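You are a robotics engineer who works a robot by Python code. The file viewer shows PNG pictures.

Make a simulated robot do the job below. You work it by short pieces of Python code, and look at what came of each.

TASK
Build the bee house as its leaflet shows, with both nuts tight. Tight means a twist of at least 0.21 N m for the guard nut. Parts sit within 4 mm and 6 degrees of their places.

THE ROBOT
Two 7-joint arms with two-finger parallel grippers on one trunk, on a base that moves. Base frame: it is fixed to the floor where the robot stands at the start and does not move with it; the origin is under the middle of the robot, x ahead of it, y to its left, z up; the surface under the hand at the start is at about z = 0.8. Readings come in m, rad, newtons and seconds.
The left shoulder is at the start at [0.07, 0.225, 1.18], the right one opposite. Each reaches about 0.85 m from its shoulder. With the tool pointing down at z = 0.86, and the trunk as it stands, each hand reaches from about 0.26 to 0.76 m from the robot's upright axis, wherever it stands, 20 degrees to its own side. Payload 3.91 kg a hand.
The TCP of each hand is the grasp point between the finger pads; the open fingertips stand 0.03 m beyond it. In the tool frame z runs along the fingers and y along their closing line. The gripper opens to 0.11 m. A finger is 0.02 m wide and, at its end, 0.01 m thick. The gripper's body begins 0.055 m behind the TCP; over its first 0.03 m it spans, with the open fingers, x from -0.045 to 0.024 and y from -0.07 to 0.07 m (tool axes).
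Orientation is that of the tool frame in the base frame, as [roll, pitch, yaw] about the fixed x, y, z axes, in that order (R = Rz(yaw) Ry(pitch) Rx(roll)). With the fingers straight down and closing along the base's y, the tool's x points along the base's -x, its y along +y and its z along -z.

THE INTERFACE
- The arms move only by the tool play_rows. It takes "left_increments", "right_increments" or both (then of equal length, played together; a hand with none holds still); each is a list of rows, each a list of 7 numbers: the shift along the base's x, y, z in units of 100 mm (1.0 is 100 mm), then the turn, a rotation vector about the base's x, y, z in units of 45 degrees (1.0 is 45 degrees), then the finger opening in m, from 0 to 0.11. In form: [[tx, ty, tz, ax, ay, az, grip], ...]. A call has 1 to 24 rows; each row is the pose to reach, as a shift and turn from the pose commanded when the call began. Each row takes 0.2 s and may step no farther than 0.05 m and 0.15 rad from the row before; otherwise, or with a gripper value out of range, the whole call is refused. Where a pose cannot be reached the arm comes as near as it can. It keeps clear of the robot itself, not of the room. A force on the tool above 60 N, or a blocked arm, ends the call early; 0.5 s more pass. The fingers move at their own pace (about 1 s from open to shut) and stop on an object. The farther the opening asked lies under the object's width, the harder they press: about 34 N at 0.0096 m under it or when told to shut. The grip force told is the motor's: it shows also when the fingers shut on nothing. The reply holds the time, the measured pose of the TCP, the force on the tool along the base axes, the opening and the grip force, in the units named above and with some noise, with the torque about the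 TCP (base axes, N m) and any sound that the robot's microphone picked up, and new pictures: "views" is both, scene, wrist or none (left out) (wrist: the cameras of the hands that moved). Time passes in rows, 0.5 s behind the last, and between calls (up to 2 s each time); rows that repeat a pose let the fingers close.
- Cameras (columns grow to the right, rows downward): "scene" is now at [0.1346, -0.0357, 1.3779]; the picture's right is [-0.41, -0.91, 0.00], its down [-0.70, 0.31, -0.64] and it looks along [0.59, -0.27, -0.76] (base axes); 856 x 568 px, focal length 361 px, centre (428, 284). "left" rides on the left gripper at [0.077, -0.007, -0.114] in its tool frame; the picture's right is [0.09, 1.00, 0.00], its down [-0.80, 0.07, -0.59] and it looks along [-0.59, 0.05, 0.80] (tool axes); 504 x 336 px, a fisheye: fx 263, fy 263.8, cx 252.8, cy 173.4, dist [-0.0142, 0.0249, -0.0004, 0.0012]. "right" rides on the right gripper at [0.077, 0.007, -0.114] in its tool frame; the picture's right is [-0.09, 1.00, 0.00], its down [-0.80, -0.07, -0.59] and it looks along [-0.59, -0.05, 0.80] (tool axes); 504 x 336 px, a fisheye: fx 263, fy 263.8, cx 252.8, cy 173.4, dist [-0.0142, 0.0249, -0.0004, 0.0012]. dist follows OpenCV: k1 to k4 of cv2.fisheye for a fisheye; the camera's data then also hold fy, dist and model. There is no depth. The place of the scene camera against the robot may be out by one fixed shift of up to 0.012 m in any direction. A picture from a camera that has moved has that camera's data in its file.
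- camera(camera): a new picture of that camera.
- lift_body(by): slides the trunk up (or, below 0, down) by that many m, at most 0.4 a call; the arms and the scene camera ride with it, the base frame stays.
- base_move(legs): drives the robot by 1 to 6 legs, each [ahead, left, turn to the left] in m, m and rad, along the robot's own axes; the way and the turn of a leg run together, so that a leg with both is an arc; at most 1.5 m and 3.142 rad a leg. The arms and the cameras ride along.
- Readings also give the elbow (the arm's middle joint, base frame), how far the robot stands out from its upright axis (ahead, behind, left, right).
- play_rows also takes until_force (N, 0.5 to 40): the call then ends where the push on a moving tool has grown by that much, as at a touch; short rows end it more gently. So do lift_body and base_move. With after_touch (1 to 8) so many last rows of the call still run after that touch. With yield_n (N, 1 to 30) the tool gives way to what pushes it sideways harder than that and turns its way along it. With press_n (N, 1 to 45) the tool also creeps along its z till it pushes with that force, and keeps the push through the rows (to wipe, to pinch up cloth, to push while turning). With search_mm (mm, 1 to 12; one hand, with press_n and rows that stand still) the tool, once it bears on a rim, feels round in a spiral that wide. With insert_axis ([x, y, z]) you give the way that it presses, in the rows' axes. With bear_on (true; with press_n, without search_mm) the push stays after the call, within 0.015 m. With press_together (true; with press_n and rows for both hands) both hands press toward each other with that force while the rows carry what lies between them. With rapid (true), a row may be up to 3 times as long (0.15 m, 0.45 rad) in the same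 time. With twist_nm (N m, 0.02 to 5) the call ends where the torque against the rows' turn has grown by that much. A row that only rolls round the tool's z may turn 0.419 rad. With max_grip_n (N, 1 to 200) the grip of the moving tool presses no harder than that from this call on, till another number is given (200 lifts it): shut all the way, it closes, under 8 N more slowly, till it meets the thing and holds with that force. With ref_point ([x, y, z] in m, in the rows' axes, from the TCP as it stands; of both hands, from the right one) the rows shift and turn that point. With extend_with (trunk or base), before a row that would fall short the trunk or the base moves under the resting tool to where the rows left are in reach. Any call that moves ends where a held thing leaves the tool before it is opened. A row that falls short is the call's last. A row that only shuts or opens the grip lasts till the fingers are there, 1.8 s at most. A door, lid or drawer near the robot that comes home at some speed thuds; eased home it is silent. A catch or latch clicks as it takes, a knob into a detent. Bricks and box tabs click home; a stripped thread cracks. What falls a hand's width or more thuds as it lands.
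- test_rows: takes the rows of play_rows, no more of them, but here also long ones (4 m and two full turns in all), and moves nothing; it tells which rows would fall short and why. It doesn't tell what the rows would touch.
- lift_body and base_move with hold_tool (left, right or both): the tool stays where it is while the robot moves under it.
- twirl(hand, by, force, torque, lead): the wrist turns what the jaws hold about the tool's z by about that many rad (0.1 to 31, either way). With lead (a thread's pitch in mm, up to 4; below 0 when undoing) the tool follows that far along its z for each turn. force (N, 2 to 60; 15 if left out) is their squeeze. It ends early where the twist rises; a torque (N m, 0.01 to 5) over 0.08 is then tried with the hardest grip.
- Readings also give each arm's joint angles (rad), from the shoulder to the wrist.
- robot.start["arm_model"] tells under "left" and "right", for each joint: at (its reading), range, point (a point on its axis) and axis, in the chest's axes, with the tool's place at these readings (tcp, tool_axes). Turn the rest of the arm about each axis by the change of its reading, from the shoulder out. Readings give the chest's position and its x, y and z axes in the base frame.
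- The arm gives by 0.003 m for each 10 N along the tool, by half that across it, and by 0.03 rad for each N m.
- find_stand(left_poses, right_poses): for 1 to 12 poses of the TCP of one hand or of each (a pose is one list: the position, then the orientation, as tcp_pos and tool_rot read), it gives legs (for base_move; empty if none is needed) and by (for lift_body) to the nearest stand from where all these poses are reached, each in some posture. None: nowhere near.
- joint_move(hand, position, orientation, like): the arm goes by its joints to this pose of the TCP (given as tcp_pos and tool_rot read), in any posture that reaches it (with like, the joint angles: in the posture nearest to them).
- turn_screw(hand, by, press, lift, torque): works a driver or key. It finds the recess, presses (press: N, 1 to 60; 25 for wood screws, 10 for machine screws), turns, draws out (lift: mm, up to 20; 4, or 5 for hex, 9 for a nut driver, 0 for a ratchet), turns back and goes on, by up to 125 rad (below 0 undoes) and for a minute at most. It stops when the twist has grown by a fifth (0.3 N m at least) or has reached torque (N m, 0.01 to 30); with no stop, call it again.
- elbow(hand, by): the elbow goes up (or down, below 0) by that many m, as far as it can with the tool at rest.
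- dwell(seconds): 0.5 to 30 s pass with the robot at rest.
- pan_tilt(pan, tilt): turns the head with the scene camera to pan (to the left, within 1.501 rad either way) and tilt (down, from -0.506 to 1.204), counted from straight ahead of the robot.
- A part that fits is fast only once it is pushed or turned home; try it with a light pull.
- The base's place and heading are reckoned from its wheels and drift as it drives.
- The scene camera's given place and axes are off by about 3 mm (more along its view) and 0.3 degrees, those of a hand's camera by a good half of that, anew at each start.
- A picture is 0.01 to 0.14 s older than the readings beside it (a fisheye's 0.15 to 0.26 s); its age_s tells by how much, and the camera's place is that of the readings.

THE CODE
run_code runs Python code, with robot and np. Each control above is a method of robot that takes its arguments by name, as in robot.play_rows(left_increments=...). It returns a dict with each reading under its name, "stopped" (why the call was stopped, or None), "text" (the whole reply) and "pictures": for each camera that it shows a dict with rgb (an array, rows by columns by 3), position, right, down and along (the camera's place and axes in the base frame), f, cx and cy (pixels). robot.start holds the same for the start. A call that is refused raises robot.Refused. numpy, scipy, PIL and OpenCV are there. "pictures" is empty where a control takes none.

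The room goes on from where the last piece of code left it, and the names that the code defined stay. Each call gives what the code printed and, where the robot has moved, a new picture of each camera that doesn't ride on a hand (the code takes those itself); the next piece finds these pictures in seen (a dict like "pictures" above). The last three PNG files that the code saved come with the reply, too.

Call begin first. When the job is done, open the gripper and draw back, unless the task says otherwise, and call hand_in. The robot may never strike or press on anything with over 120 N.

Request:
begin()

```text
The code runs in /workdir/runs/start0.
t: 0.0
left_tcp_pos: [0.3758, -0.0201, 1.1461]
left_tool_rot: [3.142, 0.001, -3.142]
left_contact_force: [0.4, -0.6, -1.1]
left_ft_torque: [0.03, -0.03, -0.01]
left_grip_width: 0.1099
left_grasp_force: 0.0
left_joint angles: [2.656, 0.155, -1.969, 1.826, -1.059, 0.977, -2.998]
left_elbow: [0.2169, 0.2536, 1.4397]
right_tcp_pos: [0.3746, -0.4858, 1.1102]
right_tool_rot: [3.141, 0.001, 3.14]
right_contact_force: [0.2, 0.2, -0.4]
right_ft_torque: [0.02, 0.01, 0.04]
right_grip_width: 0.1101
right_grasp_force: 0.0
right_joint angles: [0.08, 2.257, -0.047, 1.761, -1.466, 0.679, 1.754]
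right_elbow: [0.0767, -0.4598, 1.3682]
trunk travel left (down, up): [-0.675, 0.265]
robot x, y, heading: [-0.0004, -0.0006, -0.002]
stands out: [0.421, 0.265, 0.318, 0.556]
chest position: [0.0055, -0.0004, 1.1805]
chest axes: [[1.0, 0.0004, -0.0049], [-0.0004, 1.0, 0.0004], [0.0049, -0.0004, 1.0]]
head pan, tilt: [-0.426, 0.866]
at 0 s; pictures: scene
```

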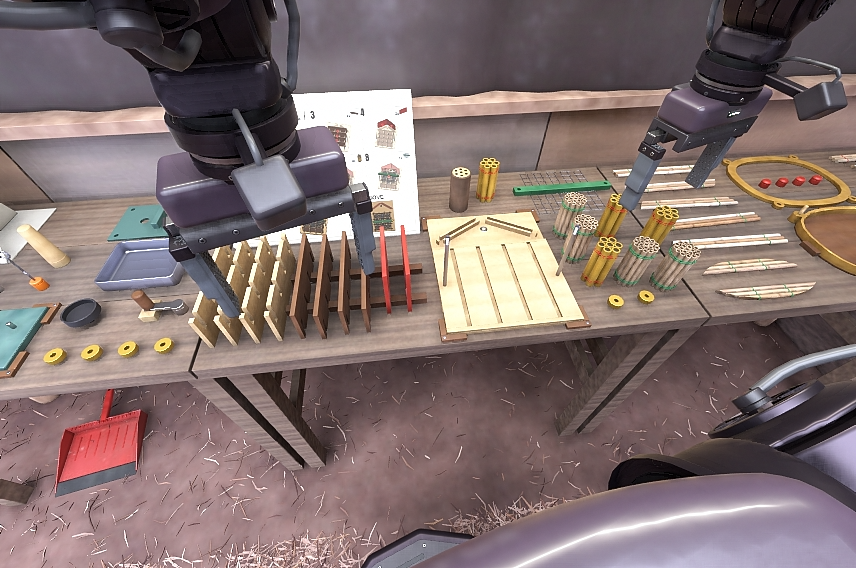

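```python
import numpy as np, cv2, os
from PIL import Image
print(robot.start.keys())
print(robot.start['arm_model'])
def save(p,name,scale=1,crop=None):
    im=Image.fromarray(np.asarray(p['rgb']).astype(np.uint8))
    if crop: im=im.crop(crop)
    if scale!=1: im=im.resize((int(im.width*scale),int(im.height*scale)),Image.LANCZOS)
    im.save(name)
for c in ['left','right']:
    r=robot.camera(camera=c)
    print(r['text']); print(r.keys())
    p=r['pictures'][c]; print({k:v for k,v in p.items() if k!='rgb'})
    save(p,c+'.png',2)
```

```text
dict_keys(['stopped', 'text', 't', 'left_tcp_pos', 'left_tool_rot', 'left_contact_force', 'left_ft_torque', 'left_grip_width', 'left_grasp_force', 'left_joint angles', 'left_elbow', 'right_tcp_pos', 'right_tool_rot', 'right_contact_force', 'right_ft_torque', 'right_grip_width', 'right_grasp_force', 'right_joint angles', 'right_elbow', 'trunk travel left (down, up)', 'robot x, y, heading', 'stands out', 'chest position', 'chest axes', 'head pan, tilt', 'pictures', 'arm_model'])
{'left': {'at': [2.65604, 0.15603, -1.96803, 1.82579, -1.05889, 0.97808, -2.99917], 'range': [[-1.15192, 2.96706], [-0.40143, 2.56563], [-2.56563, 2.56563], [0.03491, 2.51327], [-1.46608, 1.46608], [-2.00713, 2.00713], [-3.00197, 3.00197]], 'point': [[0.0642, 0.1555, 0.0002], [0.0642, 0.2255, 0.0002], [0.1053, 0.2395, 0.079], [0.2094, 0.254, 0.2619], [0.3004, -0.01, 0.2015], [0.3623, -0.0188, 0.1601], [0.3628, -0.0188, 0.1051]], 'axis': [[0.0, -1.0, 0.0004], [-0.8867, 0.0002, 0.4624], [-0.4568, -0.1558, -0.8758], [0.7898, 0.382, -0.4799], [-0.5453, 0.079, -0.8345], [0.1419, 0.9899, 0.001], [-0.0092, 0.0003, 1.0]], 'slides': [False, False, False, False, False, False, False], 'tcp': [0.3641, -0.0189, -0.0298], 'tool_axes': [[-1.0, 0.0, -0.0092], [0.0, 1.0, -0.0003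], [0.0092, -0.0003, -1.0]]}, 'right': {'at': [0.08029, 2.25689, -0.04765, 1.76139, -1.46677, 0.67893, 1.75458], 'range': [[-1.15192, 2.96706], [-0.40143, 2.56563], [-2.56563, 2.56563], [0.03491, 2.51327], [-1.46608, 1.46608], [-2.00713, 2.00713], [-3.00197, 3.00197]], 'point': [[0.0642, -0.1545, 0.0004], [0.0642, -0.2245, 0.0004], [0.0594, -0.2941, 0.0572], [0.068, -0.4572, 0.1908], [0.353, -0.4391, 0.1828], [0.3621, -0.4854, 0.1245], [0.3626, -0.4855, 0.0695]], 'axis': [[0.0, -1.0, 0.0004], [-0.9964, 0.0, -0.0851], [-0.0539, -0.7735, 0.6315], [-0.0183, 0.6331, 0.7739], [0.1363, -0.7652, 0.6292], [0.9832, 0.1821, 0.0085], [0.0086, -0.0001, -1.0]], 'slides': [False, False, False, False, False, False, False], 'tcp': [0.3637, -0.4855, -0.0655], 'tool_axes': [[-1.0, 0.0007, -0.0086], [0.0007, 1.0, -0.0001], [0.0086, -0.0001, -1.0]]}}
taken
dict_keys(['stopped', 'text', 'taken', 'pictures'])
{'position': array([ 0.2992, -0.028 ,  1.2621]), 'right': array([-8.690e-02,  9.962e-01, -5.000e-04]), 'down': array([0.8015, 0.0702, 0.5938]), 'along': array([ 0.5915,  0.0512, -0.8047]), 'f': 263.0, 'cx': 252.8, 'cy': 173.4, 'fy': 263.8, 'dist': array([-0.0142,  0.0249, -0.0004,  0.0012]), 'model': 'fisheye', 'age_s': 0.161}
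taken
dict_keys(['stopped', 'text', 'taken', 'pictures'])
{'position': array([ 0.2988, -0.4805,  1.2239]), 'right': array([8.750e-02, 9.962e-01, 4.000e-04]), 'down': array([ 0.8017, -0.0706,  0.5935]), 'along': array([ 0.5913, -0.0516, -0.8048]), 'f': 263.0, 'cx': 252.8, 'cy': 173.4, 'fy': 263.8, 'dist': array([-0.0142,  0.0249, -0.0004,  0.0012]), 'model': 'fisheye', 'age_s': 0.234}
at 0 s; pictures: left.png, right.png
```

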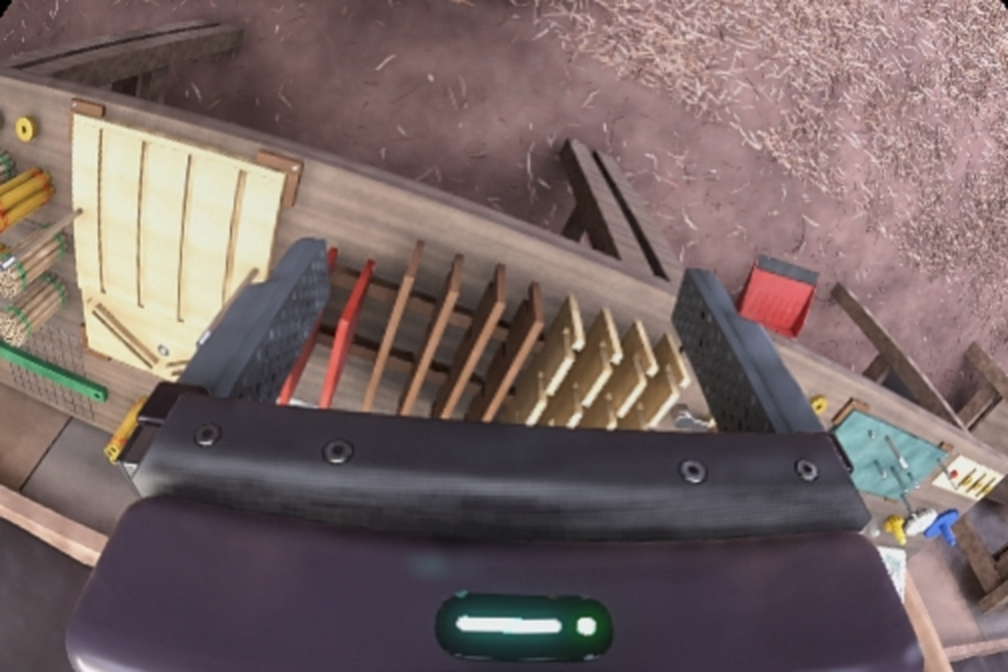

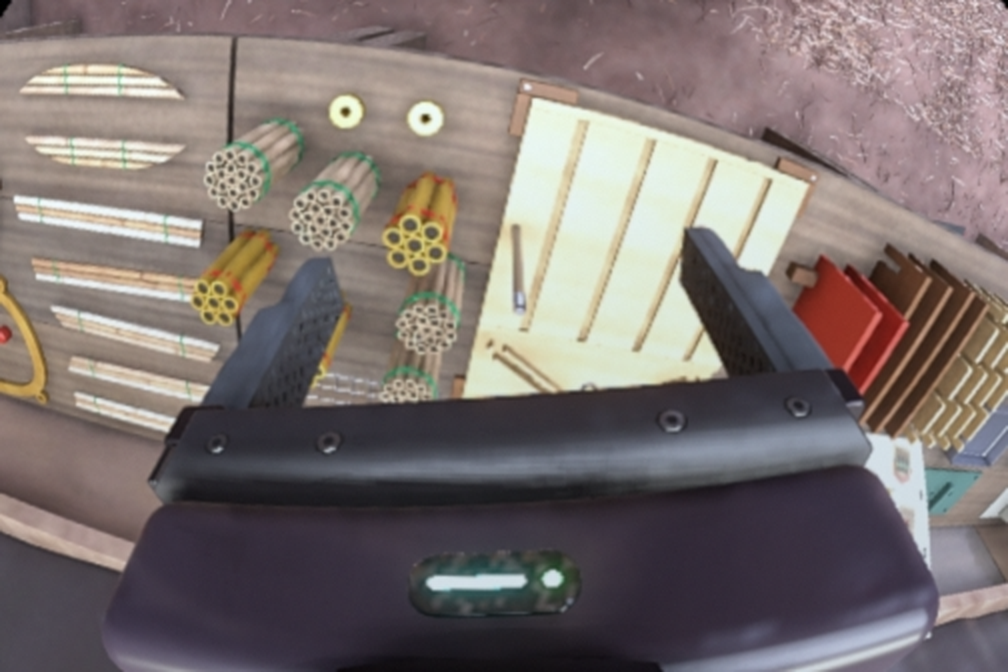

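```python
from scipy.spatial.transform import Rotation as Rot
S={'r':robot.start}
def upd(r):
    if 'left_tcp_pos' in r: S['r']=r
    return r
def pose(h):
    r=S['r']; return np.array(r[h+'_tcp_pos']), Rot.from_euler('xyz',r[h+'_tool_rot'])
def brief(r,h=None):
    for hh in (['left','right'] if h is None else [h]):
        print(hh,'pos',np.round(r[hh+'_tcp_pos'],4),'rot',np.round(r[hh+'_tool_rot'],3),'F',r[hh+'_contact_force'],'T',r[hh+'_ft_torque'],'w',r[hh+'_grip_width'],'gf',r[hh+'_grasp_force'])
    if r['stopped']: print('STOPPED',r['stopped'])
r=upd(robot.play_rows(left_increments=[[0,0.4*i,0,0,0,0,0.11] for i in range(1,8)],views='scene'))
print(r['text'])
p=r['pictures']['scene']; print({k:v for k,v in p.items() if k!='rgb'})
save(p,'a.png',4,(230,70,450,260))
```

```text
t: 1.7
left_tcp_pos: [0.3743, 0.0776, 1.1472]
left_tool_rot: [3.14, -0.001, -3.142]
left_contact_force: [0.0, 0.1, 0.5]
left_ft_torque: [-0.01, 0.01, 0.0]
left_grip_width: 0.1099
left_grasp_force: 0.1
left_joint angles: [2.969, 0.295, -2.349, 2.065, -0.719, 1.052, -3.009]
left_elbow: [0.1331, 0.2982, 1.4637]
left hand out of reach, approached as far as the arm can: row 3 (row 3: joint 1, 7 at its end (1 is at the shoulder); short by 0.021 m and 0.0 rad)
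right_tcp_pos: [0.375, -0.4855, 1.1102]
right_tool_rot: [3.139, 0.001, 3.14]
right_contact_force: [0.8, 0.4, 0.3]
right_ft_torque: [0.01, -0.02, -0.04]
right_grip_width: 0.1101
right_grasp_force: 0.1
right_joint angles: [0.075, 2.258, -0.045, 1.758, -1.468, 0.681, 1.754]
right_elbow: [0.076, -0.4544, 1.3698]
left joints allow a turn about the tool's z of: [0.0, -6.283]
trunk travel left (down, up): [-0.675, 0.265]
robot x, y, heading: [-0.0003, -0.0006, -0.002]
stands out: [0.42, 0.265, 0.37, 0.556]
chest position: [0.0052, -0.0002, 1.1802]
chest axes: [[1.0, 0.0006, -0.0045], [-0.0006, 1.0, 0.0003], [0.0045, -0.0003, 1.0]]
head pan, tilt: [-0.426, 0.866]
{'position': array([ 0.1343, -0.0355,  1.3776]), 'right': array([-0.4124, -0.911 ,  0.0016]), 'down': array([-0.6964,  0.3141, -0.6452]), 'along': array([ 0.5873, -0.2672, -0.764 ]), 'f': 361.2, 'cx': 428.0, 'cy': 284.0, 'age_s': 0.036}
at 2 s; pictures: scene, a.png
```

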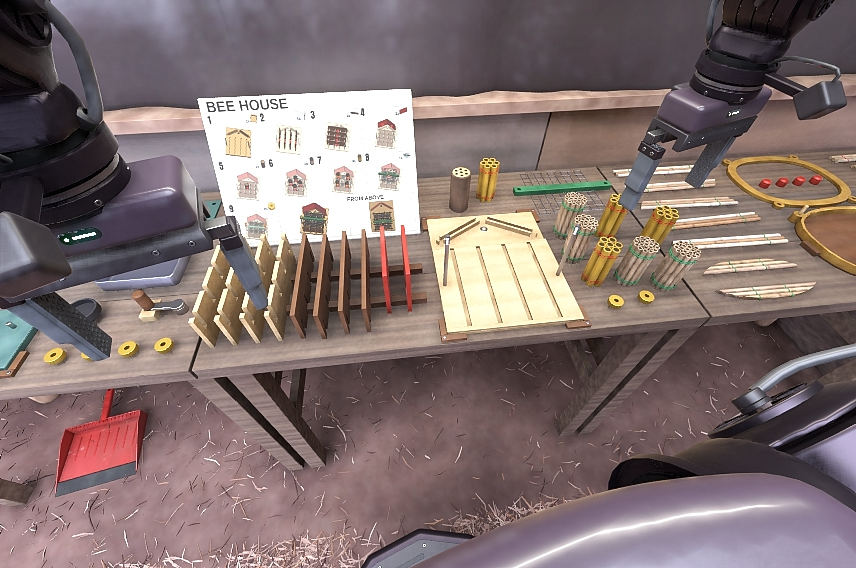

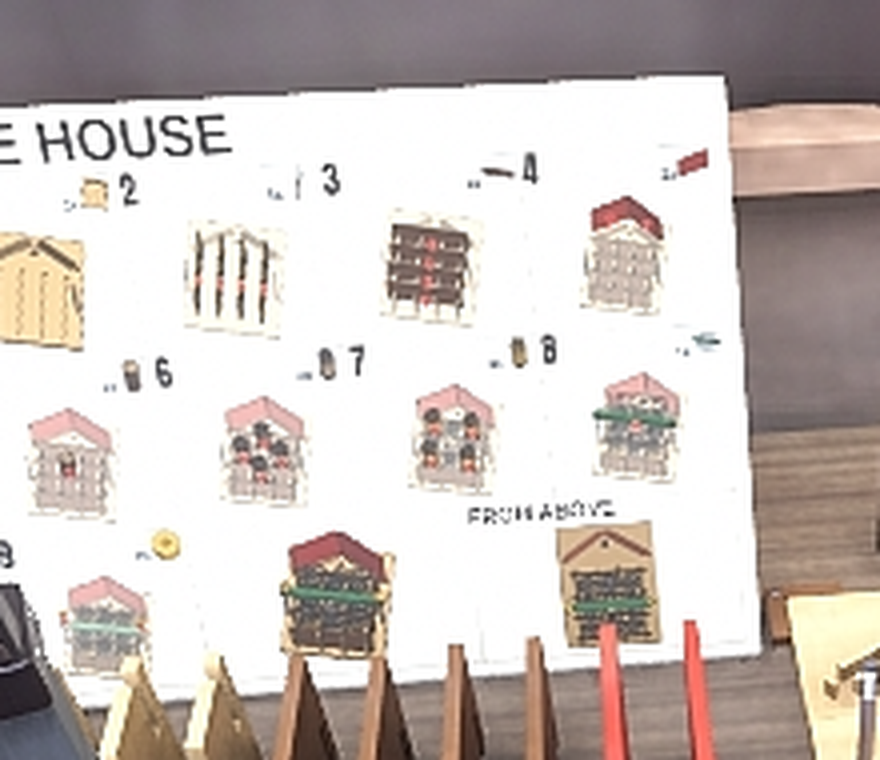

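```python
def ray(p,u,v):
    if p.get('model')=='fisheye':
        K=np.array([[p['f'],0,p['cx']],[0,p['fy'],p['cy']],[0,0,1.]])
        xd=(u-p['cx'])/p['f']; yd=(v-p['cy'])/p['fy']; td=np.hypot(xd,yd); k=p['dist']; t=td
        for _ in range(20):
            f=t*(1+k[0]*t**2+k[1]*t**4+k[2]*t**6+k[3]*t**8)-td
            df=1+3*k[0]*t**2+5*k[1]*t**4+7*k[2]*t**6+9*k[3]*t**8
            t-=f/df
        s=np.sin(t)/max(td,1e-9); d=np.array([xd*s,yd*s,np.cos(t)])
    else:
        d=np.array([(u-p['cx'])/p['f'],(v-p['cy'])/p['f'],1.])
    d=d[0]*np.array(p['right'])+d[1]*np.array(p['down'])+d[2]*np.array(p['along'])
    return d/np.linalg.norm(d)
def bp(p,u,v,z):
    d=ray(p,u,v); o=np.array(p['position']); return o+d*(z-o[2])/d[2]
def proj(p,X):
    X=np.atleast_2d(np.array(X,float))-np.array(p['position'])
    x=X@np.array(p['right']); y=X@np.array(p['down']); z=X@np.array(p['along'])
    if p.get('model')=='fisheye':
        rr=np.hypot(x,y); t=np.arctan2(rr,z); k=p['dist']
        td=t*(1+k[0]*t**2+k[1]*t**4+k[2]*t**6+k[3]*t**8); s=td/np.maximum(rr,1e-12)
        return np.stack([p['cx']+p['f']*x*s,p['cy']+p['fy']*y*s],-1)
    return np.stack([p['cx']+p['f']*x/z,p['cy']+p['f']*y/z],-1)
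def tri(obs):
    A=np.zeros((3,3)); b=np.zeros(3)
    for p,u,v in obs:
        d=ray(p,u,v); M=np.eye(3)-np.outer(d,d); A+=M; b+=M@np.array(p['position'])
    X=np.linalg.solve(A,b)
    return X,[np.round(proj(p,X)[0]-[u,v],1) for p,u,v in obs]
p=seen['scene']
for n,(u,v) in dict(edgeL=(195,372),edgeR=(708,317),bNL=(447,333),bNR=(584,319),bFL=(427,219),bFR=(531,212),leafL=(222,247),leafR=(419,233),nut1=(616,301),nut2=(647,297),guardL=(514,191),guardR=(611,185),back=(480,174)).items():
    print(n,np.round(bp(p,u,v,0.8),3))
save(p,'a.png',4,(410,140,720,350))
save(p,'b.png',4,(170,200,440,370))
```

```text
edgeL [0.562 0.213 0.8  ]
edgeR [ 0.278 -0.7    0.8  ]
bNL [ 0.454 -0.22   0.8  ]
bNR [ 0.373 -0.476  0.8  ]
bFL [ 0.771 -0.322  0.8  ]
bFR [ 0.688 -0.572  0.8  ]
leafL [0.873 0.146 0.8  ]
leafR [ 0.732 -0.283  0.8  ]
nut1 [ 0.382 -0.564  0.8  ]
nut2 [ 0.364 -0.629  0.8  ]
guardL [ 0.78  -0.582  0.8  ]
guardR [ 0.695 -0.838  0.8  ]
back [ 0.888 -0.538  0.8  ]
at 2 s; pictures: a.png, b.png
```

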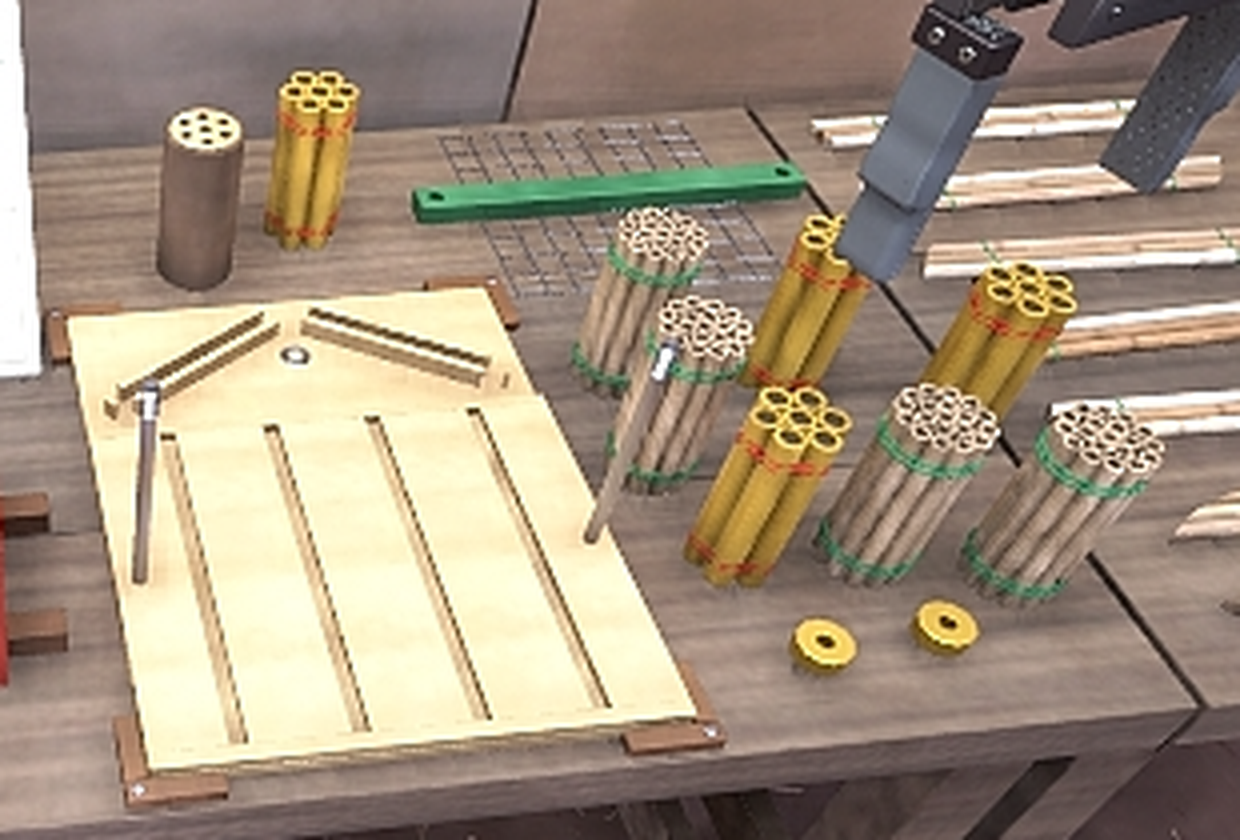

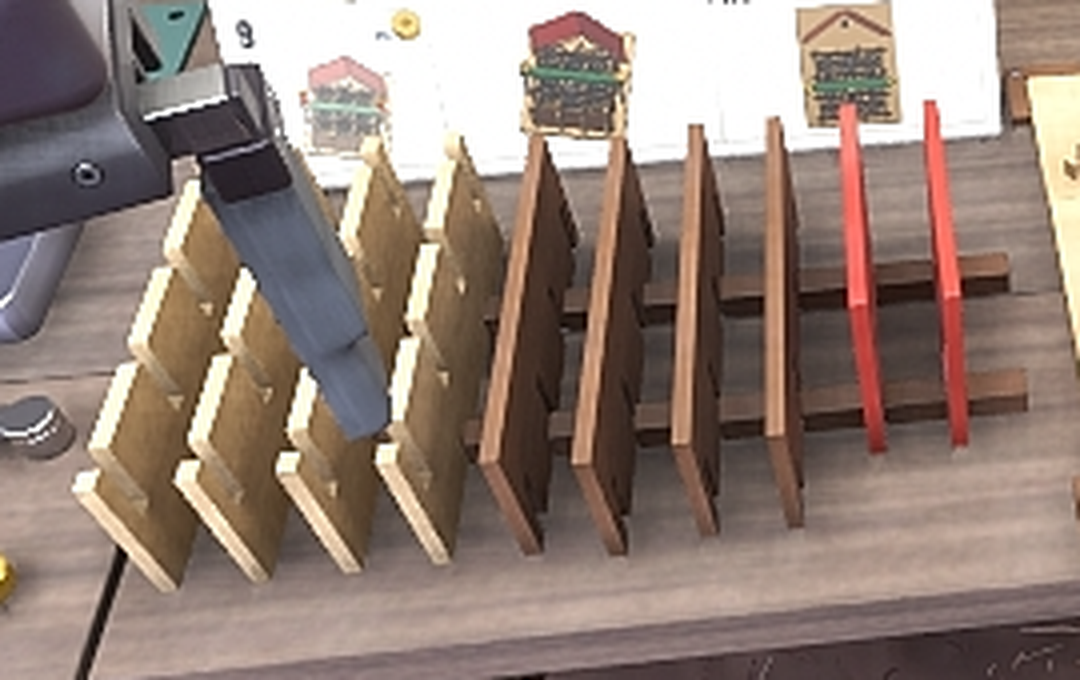

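```python
from scipy.optimize import least_squares
AM=robot.start['arm_model']
def fk(h,q):
    m=AM[h]; R=np.eye(3); t=np.zeros(3); pts=[]
    for i in range(7):
        a=np.array(m['axis'][i]); a=a/np.linalg.norm(a); pnt=np.array(m['point'][i])
        pts.append(R@pnt+t)
        Ri=Rot.from_rotvec(a*(q[i]-m['at'][i])).as_matrix()
        t=R@(pnt-Ri@pnt)+t; R=R@Ri
    return R@np.array(m['tcp'])+t, R@np.array(m['tool_axes']).T, np.array(pts)
def chest():
    r=S['r']; return np.array(r['chest position']), np.array(r['chest axes']).T
for h in ['left','right']:
    c,Rc=chest(); x,R,pts=fk(h,S['r'][h+'_joint angles']); print(Rc@x+c, S['r'][h+'_tcp_pos'], Rot.from_matrix(Rc@R).as_euler('xyz'), Rc@pts[3]+c)
r=upd(robot.pan_tilt(pan=-0.3,tilt=1.2)); save(r['pictures']['scene'],'a.png')
r=upd(robot.pan_tilt(pan=0.6,tilt=1.0)); save(r['pictures']['scene'],'b.png')
r=upd(robot.pan_tilt(pan=-1.2,tilt=1.0)); save(r['pictures']['scene'],'c.png')
r=upd(robot.pan_tilt(pan=-0.3,tilt=0.8))
```

```text
[0.36831464 0.07951071 1.14862716] [0.3743, 0.0776, 1.1472] [ 3.13917605e+00  2.58299967e-03 -3.13995264e+00] [0.13294039 0.29898244 1.46461478]
[ 0.36923085 -0.48549231  1.11289983] [0.375, -0.4855, 1.1102] [3.14072154e+00 1.68922892e-03 3.14026695e+00] [ 0.07531917 -0.45717206  1.37082796]
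at 8 s; pictures: scene, a.png, b.png, c.png
```

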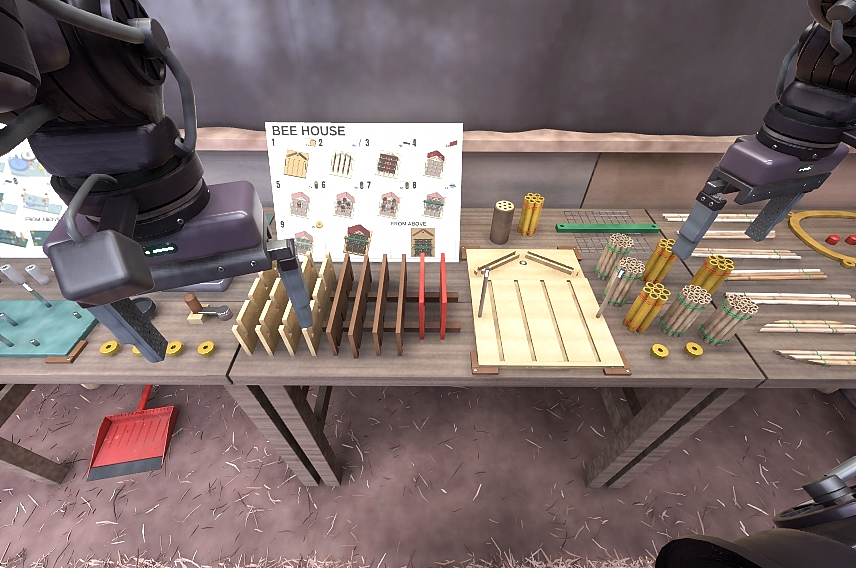

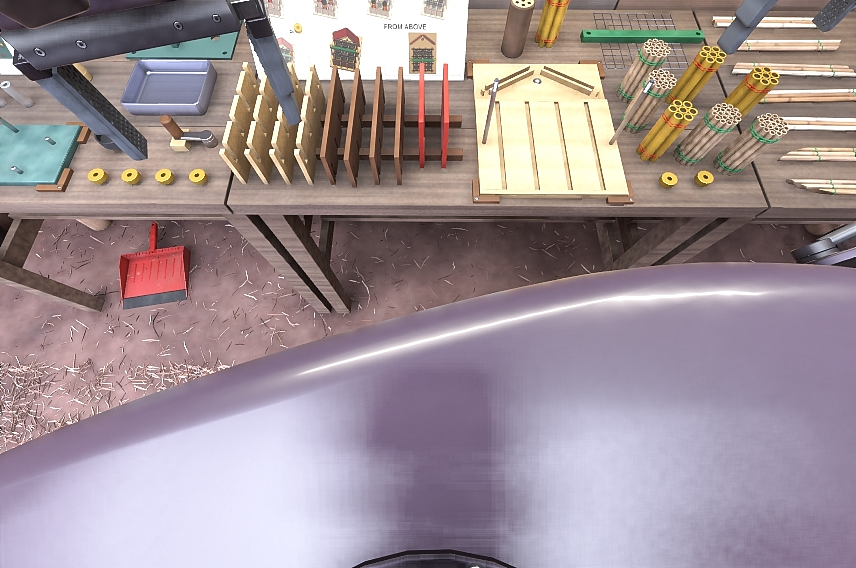

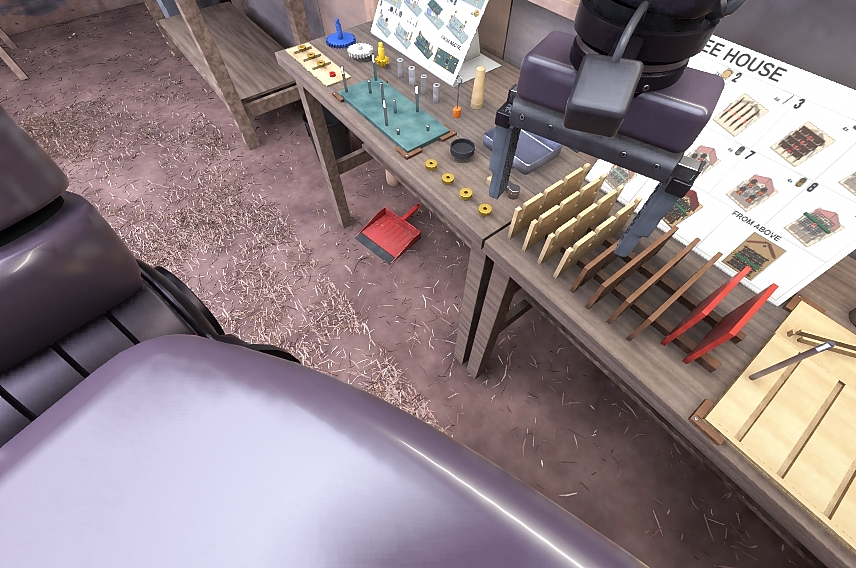

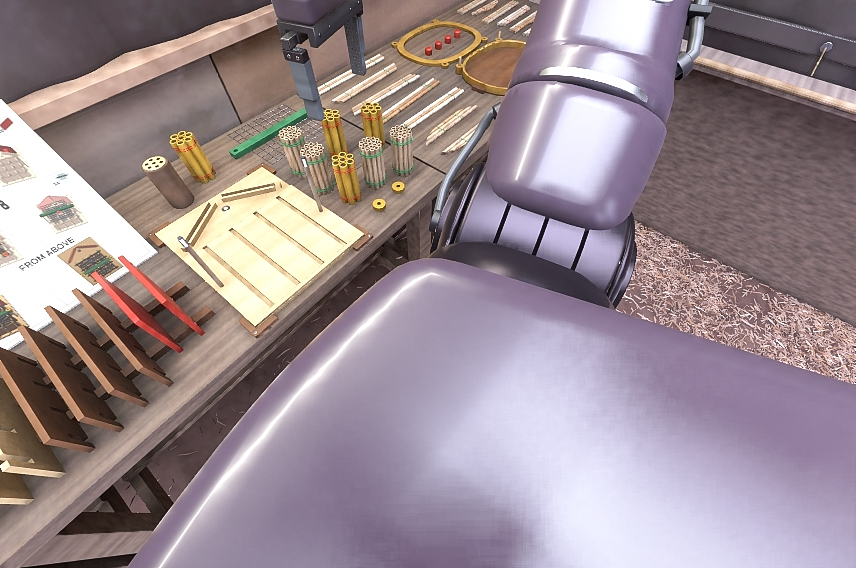

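```python
r=upd(robot.base_move(legs=[[0,0,-0.300],[0.12,-0.17,0]])); print(r['text'])
r=upd(robot.pan_tilt(pan=0,tilt=0.9)); 
```

```text
t: 11.5
left_tcp_pos: [0.4425, -0.2365, 1.1476]
left_tool_rot: [3.14, -0.001, 2.844]
left_contact_force: [0.2, 0.6, 0.1]
left_ft_torque: [0.02, -0.04, 0.03]
left_grip_width: 0.1099
left_grasp_force: 0.1
left_joint angles: [2.967, 0.298, -2.353, 2.065, -0.719, 1.051, -3.007]
left_elbow: [0.2794, 0.0482, 1.4659]
right_tcp_pos: [0.2739, -0.7749, 1.1105]
right_tool_rot: [3.14, -0.002, 2.836]
right_contact_force: [-0.3, 0.6, 0.0]
right_ft_torque: [0.0, -0.02, -0.02]
right_grip_width: 0.1101
right_grasp_force: 0.1
right_joint angles: [0.066, 2.26, -0.038, 1.756, -1.466, 0.682, 1.756]
right_elbow: [-0.001, -0.653, 1.3726]
trunk travel left (down, up): [-0.675, 0.265]
robot x, y, heading: [0.0661, -0.1977, -0.303]
stands out: [0.42, 0.265, 0.368, 0.558]
chest position: [0.0659, -0.2006, 1.1797]
chest axes: [[0.9539, -0.3002, -0.0029], [0.3002, 0.9539, 0.0024], [0.002, -0.0031, 1.0]]
head pan, tilt: [-0.3, 0.798]
at 13 s; pictures: scene
```

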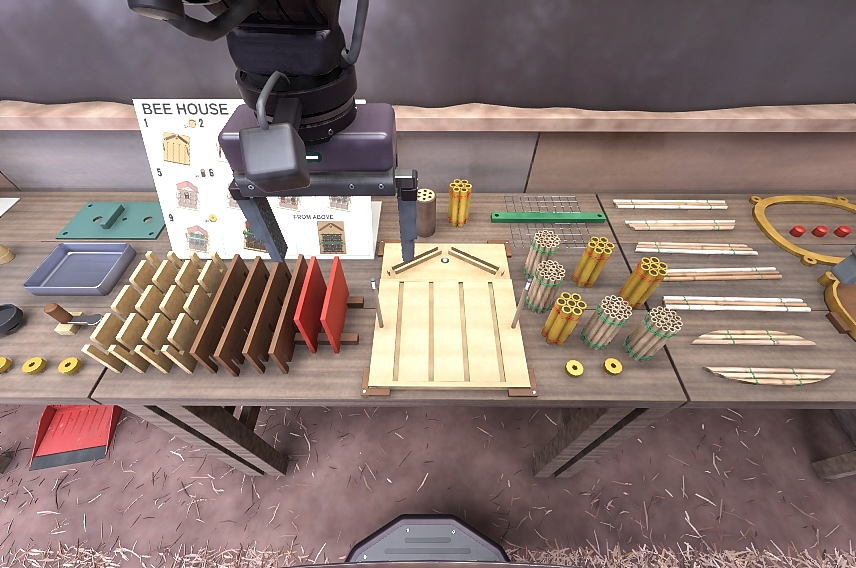

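```python
W0=np.array([0.0661,-0.1977,0.]); WH=-0.303; RW=Rot.from_euler('z',WH); RWm=RW.as_matrix()
def toW(x): return RWm.T@(np.array(x)-W0)
def toB(x): return RWm@np.array(x)+W0
def camW(p):
    q=dict(p); q['position']=toW(p['position'])
    for k in ['right','down','along']: q[k]=RWm.T@np.array(p[k])
    return q
def poseW(h):
    x,R=pose(h); return toW(x), RW.inv()*R
R0=Rot.from_euler('xyz',[np.pi,0,np.pi])
def down(yaw=0,pitch=0,roll=0):
    # yaw about z (deg); pitch>0 : fingers point forward
    return Rot.from_euler('z',yaw,degrees=True)*Rot.from_euler('y',-pitch,degrees=True)*Rot.from_euler('x',roll,degrees=True)*R0
def ik(h,xW,RWt,dz=0,q0=None,n=12,seed=0):
    c,Rc=chest(); c=c+[0,0,dz]
    xt=Rc.T@(toB(xW)-c); Rt=Rc.T@(RW*RWt).as_matrix()
    lo,hi=np.array(AM[h]['range']).T; mid=(lo+hi)/2; hw=(hi-lo)/2
    def f(q,w):
        x,R,_=fk(h,q); e=Rot.from_matrix(R@Rt.T).as_rotvec()
        return np.r_[(x-xt)*10,e,w*((q-mid)/hw)**3]
    rng=np.random.default_rng(seed); out=[]
    for i in range(n):
        qi=np.clip(q0,lo+1e-3,hi-1e-3) if (q0 is not None and i==0) else mid+hw*rng.uniform(-.8,.8,7)
        s=least_squares(f,qi,bounds=(lo,hi),args=(0.03,),max_nfev=60)
        if np.linalg.norm(s.fun[:6])<0.02:
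            q=s.x
            if not any(np.abs(q-o[1]).max()<0.15 for o in out):
                out.append((np.min(np.minimum(q-lo,hi-q)),q,toW(Rc@fk(h,q)[2][3]+c)))
    out.sort(key=lambda o:-o[0]); return out
p=camW(seen['scene'])
for n,(u,v) in dict(edgeL=(95,398),edgeR=(688,401),bNL=(369,388),bNR=(529,388),bFL=(389,246),bFR=(504,246),leafL=(170,262),leafR=(375,260),nut1=(574,368),nut2=(612,367),guardL=(492,217),guardR=(606,217),log=(426,231),wall1=(117,372),wall4=(192,374)).items():
    print(n,np.round(bp(p,u,v,0.8),3))
print('base front',bp(p,430,515,0.25),bp(p,430,515,0.15))
import time; t0=time.time()
for h,x,yaw in [('left',[0.5,0.3,0.9],0),('left',[0.5,0,0.9],0),('left',[0.5,0,0.9],90),('left',[0.5,0,0.9],-90),('right',[0.5,-0.3,0.9],0),('right',[0.5,0,0.9],0),('right',[0.75,-0.1,0.9],0)]:
    print(h,x,yaw)
    for m,q,e in ik(h,x,down(yaw),n=8): print('   ',round(m,2),np.round(q,2),np.round(e,2))
print(time.time()-t0)
```

```text
edgeL [0.353 0.538 0.8  ]
edgeR [ 0.345 -0.423  0.8  ]
bNL [0.369 0.094 0.8  ]
bNR [ 0.368 -0.17   0.8  ]
bFL [0.695 0.082 0.8  ]
bFR [ 0.694 -0.172  0.8  ]
leafL [0.65  0.546 0.8  ]
leafR [0.653 0.109 0.8  ]
nut1 [ 0.403 -0.253  0.8  ]
nut2 [ 0.405 -0.319  0.8  ]
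guardL [ 0.79  -0.157  0.8  ]
guardR [ 0.788 -0.427  0.8  ]
log [0.742 0.    0.8  ]
wall1 [0.399 0.526 0.8  ]
wall4 [0.395 0.397 0.8  ]
base front [ 0.24574307 -0.0073735   0.25      ] [ 0.25573346 -0.00770264  0.15      ]
left [0.5, 0.3, 0.9] 0
    0.2 [ 1.92  0.87 -2.14  1.63 -1.27  0.21  2.3 ] [0.26 0.44 1.24]
    0.15 [-0.98  2.42  0.61  1.68 -0.99  0.38  2.43] [0.27 0.41 1.3 ]
left [0.5, 0, 0.9] 0
    0.15 [ 1.81  0.11 -1.98  1.39 -1.23  0.31  2.85] [0.36 0.24 1.25]
    0.0 [ 2.18 -0.13 -2.53  1.53 -0.53  0.63 -3.  ] [0.32 0.17 1.34]
left [0.5, 0, 0.9] 90
    0.37 [ 1.91  0.08 -2.11  1.43 -1.1   0.4  -1.78] [0.35 0.23 1.27]
left [0.5, 0, 0.9] -90
    0.35 [ 1.89  0.08 -2.1   1.43 -1.12  0.39  1.35] [0.35 0.23 1.27]
right [0.5, -0.3, 0.9] 0
    0.2 [ 1.93  0.86 -2.14  1.63 -1.26  0.21  2.31] [ 0.26 -0.44  1.24]
    0.14 [-0.98  2.43  0.62  1.68 -1.    0.37  2.43] [ 0.27 -0.42  1.3 ]
right [0.5, 0, 0.9] 0
    0.15 [ 1.81  0.1  -1.98  1.38 -1.23  0.31  2.85] [ 0.36 -0.24  1.24]
    0.0 [ 2.17 -0.14 -2.52  1.52 -0.54  0.64 -3.  ] [ 0.32 -0.17  1.33]
right [0.75, -0.1, 0.9] 0
4.201454162597656
at 13 s; pictures: none, as the robot has not moved
```

```python
p0=camW(robot.start['pictures']['scene']); p1=camW(seen['scene'])
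print(tri([(p0,198,97),(p1,133,99)]))
print(tri([(p0,419,233),(p1,375,260)]))
print(tri([(p0,461,172),(p1,426,195)]),'log top')
print(tri([(p0,490,163),(p1,460,185)]),'yb top')
print(tri([(p0,447,237),(p1,373,281)]),'post top')
print(tri([(p0,584,319),(p1,529,388)]),'board NR')
print(tri([(p0,708,317),(p1,688,401)]),'edge')
print(tri([(p0,616,300),(p1,574,367)]),'nut')
for x,pit in [([0.52,0.33,1.08],40),([0.55,0.33,1.05],45),([0.55,0.2,1.05],45),([0.55,0.45,1.05],45)]:
    print(x,pit)
    for m,q,e in ik('left',x,down(0,pit),n=10): print('   ',round(m,2),np.round(q,2),np.round(e,2))
```

```text
(array([0.8120811 , 0.53610992, 1.06751132]), [array([0.4, 0.8]), array([-0.5, -0.8])])
(array([0.66902057, 0.11385272, 0.78794107]), [array([0.8, 1.4]), array([-0.8, -1.6])])
(array([7.67824937e-01, 6.44288194e-04, 8.84800637e-01]), [array([0.4, 1. ]), array([-0.5, -1.2])]) log top
(array([ 0.7892628 , -0.07403438,  0.89243119]), [array([0.1, 0.3]), array([-0.1, -0.4])]) yb top
(array([0.48449931, 0.08191397, 0.94112704]), [array([0.6, 1. ]), array([-0.6, -1.2])]) post top
(array([ 0.36150506, -0.16306178,  0.82057261]), [array([1. , 0.9]), array([-0.9, -1.3])]) board NR
(array([ 0.34901034, -0.42039073,  0.79898197]), [array([2.5, 1.2]), array([-2.8, -2.1])]) edge
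(array([ 0.39866747, -0.24494572,  0.81784882]), [array([1. , 0.8]), array([-1. , -1.2])]) nut
[0.52, 0.33, 1.08] 40
    0.41 [-0.26  2.    0.42  2.1  -0.95 -0.06  2.37] [0.12 0.49 1.3 ]
    0.18 [ 1.98  1.36 -1.64  2.06 -1.28 -0.21  2.25] [0.14 0.51 1.21]
    0.03 [ 0.48  0.13  0.18  2.14  0.44 -1.98 -0.56] [0.22 0.27 0.93]
[0.55, 0.33, 1.05] 45
    0.45 [-0.45  1.97  0.47  2.06 -0.8  -0.21  2.3 ] [0.13 0.5  1.29]
    0.35 [ 1.63  1.36 -1.42  2.02 -1.11 -0.36  2.14] [0.15 0.51 1.19]
    0.23 [ 0.43  0.08  0.15  2.07  0.67 -1.77 -0.77] [0.21 0.25 0.92]
[0.55, 0.2, 1.05] 45
    0.27 [ 0.41  0.21 -0.27  2.14  0.54 -1.74 -0.2 ] [0.2  0.28 0.92]
    0.26 [ 1.94  0.97 -1.75  2.07 -1.2  -0.45  2.61] [0.24 0.46 1.24]
    0.26 [-0.78  2.3   0.87  2.1  -0.94 -0.32  2.73] [0.22 0.44 1.32]
[0.55, 0.45, 1.05] 45
    0.66 [-0.02  1.77  0.06  1.85 -0.81 -0.06  1.92] [0.09 0.52 1.24]
    0.45 [ 1.02  1.54 -0.82  1.83 -1.01 -0.17  1.8 ] [0.09 0.52 1.18]
    0.21 [ 0.62  0.05  0.53  1.88  0.58 -1.8  -1.09] [0.25 0.25 0.95]
at 13 s; pictures: none, as the robot has not moved
```

```python
def jmove(h,xW,Rw,like=None):
    kw={} if like is None else dict(like=[float(a) for a in like])
    r=upd(robot.joint_move(hand=h,position=toB(xW).tolist(),orientation=(RW*Rw).as_euler('xyz').tolist(),**kw))
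    return r
G={'left':0.11,'right':0.11}
def rows_to(dx,rv,g,step=0.03,astep=0.12,nmin=1):
    n=max(nmin,int(np.ceil(np.linalg.norm(dx)/step)),int(np.ceil(np.linalg.norm(rv)/astep)))
    return [list(RWm@dx*10*i/n)+list(RWm@rv/(np.pi/4)*i/n)+[g] for i in range(1,n+1)]
def rel(h,dx=(0,0,0),rv=(0,0,0),g=None,step=0.03,astep=0.12,nmin=1,hold=0,**kw):
    if g is not None: G[h]=g
    rows=rows_to(np.array(dx,float),np.array(rv,float),G[h],step,astep,nmin)
    rows+= [rows[-1]]*hold
    r=None
    while rows:
        ch=rows[:24]; rows=rows[24:]
        r=upd(robot.play_rows(**{h+'_increments':[[float(a) for a in x] for x in ch]},**kw))
        for l in r['text'].split('\n'):
            if 'out of reach' in l or 'short' in l or 'sound' in l or 'heard' in l: print('!!',l)
        if r['stopped'] or 'out of reach' in r['text']: break
        if rows:
            last=np.array(ch[-1]); Rl=Rot.from_rotvec(last[3:6]*np.pi/4)
            rows=[list(np.array(x[:3])-last[:3])+list((Rot.from_rotvec(np.array(x[3:6])*np.pi/4)*Rl.inv()).as_rotvec()/(np.pi/4))+[x[6]] for x in rows]
    return r
def go(h,xW=None,Rw=None,g=None,**kw):
    x,R=poseW(h)
    dx=np.zeros(3) if xW is None else np.array(xW,float)-x
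    rv=np.zeros(3) if Rw is None else (Rw*R.inv()).as_rotvec()
    return rel(h,dx,rv,g,**kw)
def st(h):
    r=S['r']; x,R=poseW(h); e=(R*R0.inv()).as_euler('xyz',degrees=True)
    print(h,'W',np.round(x,4),'rpy',np.round(e,2),'F',np.round(RWm.T@np.array(r[h+'_contact_force']),1),'T',np.round(RWm.T@np.array(r[h+'_ft_torque']),2),'w',r[h+'_grip_width'],'gf',r[h+'_grasp_force'],'q',np.round(r[h+'_joint angles'],2), 'STOP: '+str(r['stopped']) if r['stopped'] else '')
def shot(c):
    if c!='scene': robot.dwell(seconds=0.5)
    return camW(robot.camera(camera=c)['pictures'][c])
def rect(p,o,ex,ey,w,h,res):
    # o top-left corner, ex right, ey down; res px per m
    nx,ny=int(w*res),int(h*res); gx,gy=np.meshgrid(np.arange(nx)/res,np.arange(ny)/res)
    X=np.array(o)+gx[...,None]*np.array(ex)+gy[...,None]*np.array(ey)
    uv=proj(p,X.reshape(-1,3)).reshape(ny,nx,2).astype(np.float32)
    return cv2.remap(np.asarray(p['rgb']).astype(np.uint8),uv[...,0],uv[...,1],cv2.INTER_CUBIC)
r=jmove('left',[0.48,0.33,1.16],down(0,40),like=[1.98,1.36,-1.64,2.06,-1.28,-0.21,2.25]); print(r['text']); st('left')
p=shot('left'); Image.fromarray(p['rgb'][::-1,::-1]).resize((1008,672),Image.LANCZOS).save('a.png')
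```

```text
t: 19.0
left_tcp_pos: [0.6224, -0.0251, 1.1587]
left_tool_rot: [3.141, 0.696, 2.834]
left_contact_force: [0.8, -0.5, 0.2]
left_ft_torque: [-0.01, -0.04, 0.01]
left_grip_width: 0.1099
left_grasp_force: 0.0
left_joint angles: [2.587, 1.347, -1.967, 2.128, -1.461, 0.014, 2.335]
left_elbow: [0.3345, 0.256, 1.2465]
right_tcp_pos: [0.2744, -0.775, 1.1107]
right_tool_rot: [3.14, -0.002, 2.836]
right_contact_force: [0.2, 0.0, -0.4]
right_ft_torque: [-0.01, -0.01, 0.0]
right_grip_width: 0.1101
right_grasp_force: 0.2
right_joint angles: [0.063, 2.262, -0.038, 1.752, -1.464, 0.684, 1.754]
right_elbow: [-0.0016, -0.6566, 1.3679]
trunk travel left (down, up): [-0.675, 0.265]
robot x, y, heading: [0.0659, -0.1976, -0.303]
stands out: [0.509, 0.265, 0.585, 0.556]
chest position: [0.0648, -0.1984, 1.1787]
chest axes: [[0.9539, -0.3001, -0.0027], [0.3001, 0.9539, 0.0002], [0.0025, -0.001, 1.0]]
head pan, tilt: [-0.002, 0.899]
left W [0.4795 0.3307 1.1587] rpy [ 3.000e-02 -3.988e+01 -2.600e-01] F [ 0.9 -0.2  0.2] T [ 0.   -0.04  0.01] w 0.1099 gf 0.0 q [ 2.59  1.35 -1.97  2.13 -1.46  0.01  2.34]
at 20 s; pictures: scene, a.png
```

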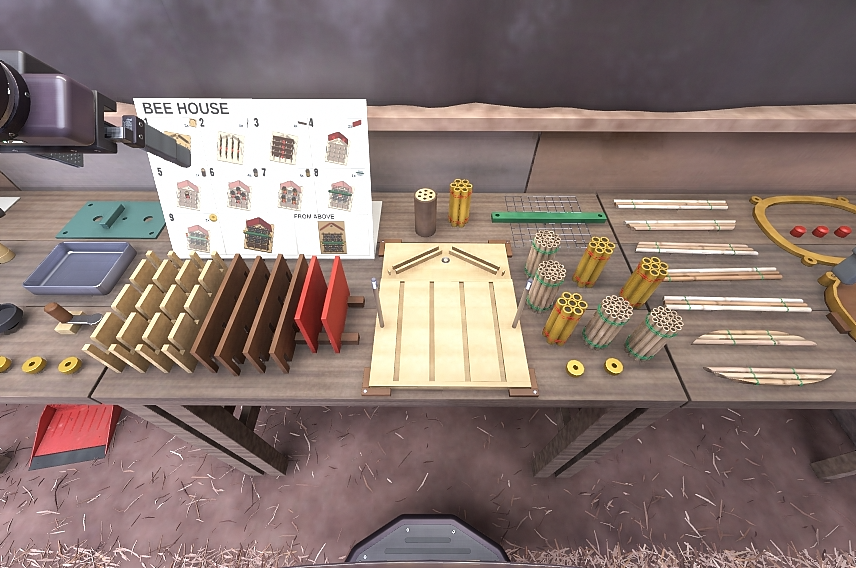

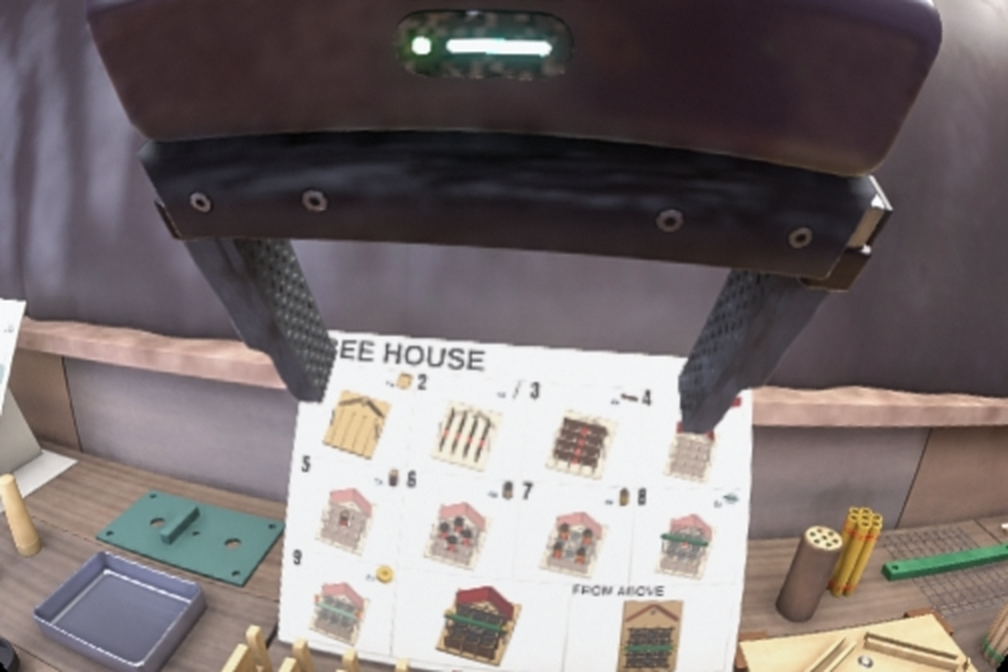

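```python
LO=np.array([0.812,0.54,1.067]); LEX=np.array([0,-1,0.]); LEY=np.array([-0.5,0,-0.866])
LP=[]
for v in [0.43,0.22]:
    go('left',[0.68,v,1.08],down(0,40)); st('left')
    p=shot('left'); LP.append(p)
Image.fromarray(rect(LP[0],LO,LEX,LEY,0.24,0.2,5000)).save('a.png')
Image.fromarray(rect(LP[1],LO+LEX*0.2,LEX,LEY,0.24,0.2,5000)).save('b.png')
```

```text
left W [0.6825 0.428  1.0825] rpy [  0.15 -40.05   0.25] F [1.  0.2 0.1] T [ 0.03 -0.01  0.04] w 0.1099 gf 0.0 q [ 2.12  1.   -2.08  1.29 -0.93  0.08  1.92] 
left W [0.6807 0.2202 1.0793] rpy [ -0.15 -40.05  -0.09] F [-0.3 -0.6 -0.6] T [-0.01 -0.    0.01] w 0.1099 gf 0.2 q [ 2.08  0.7  -1.99  1.5  -1.02 -0.11  2.38]
at 26 s; pictures: scene, a.png, b.png
```

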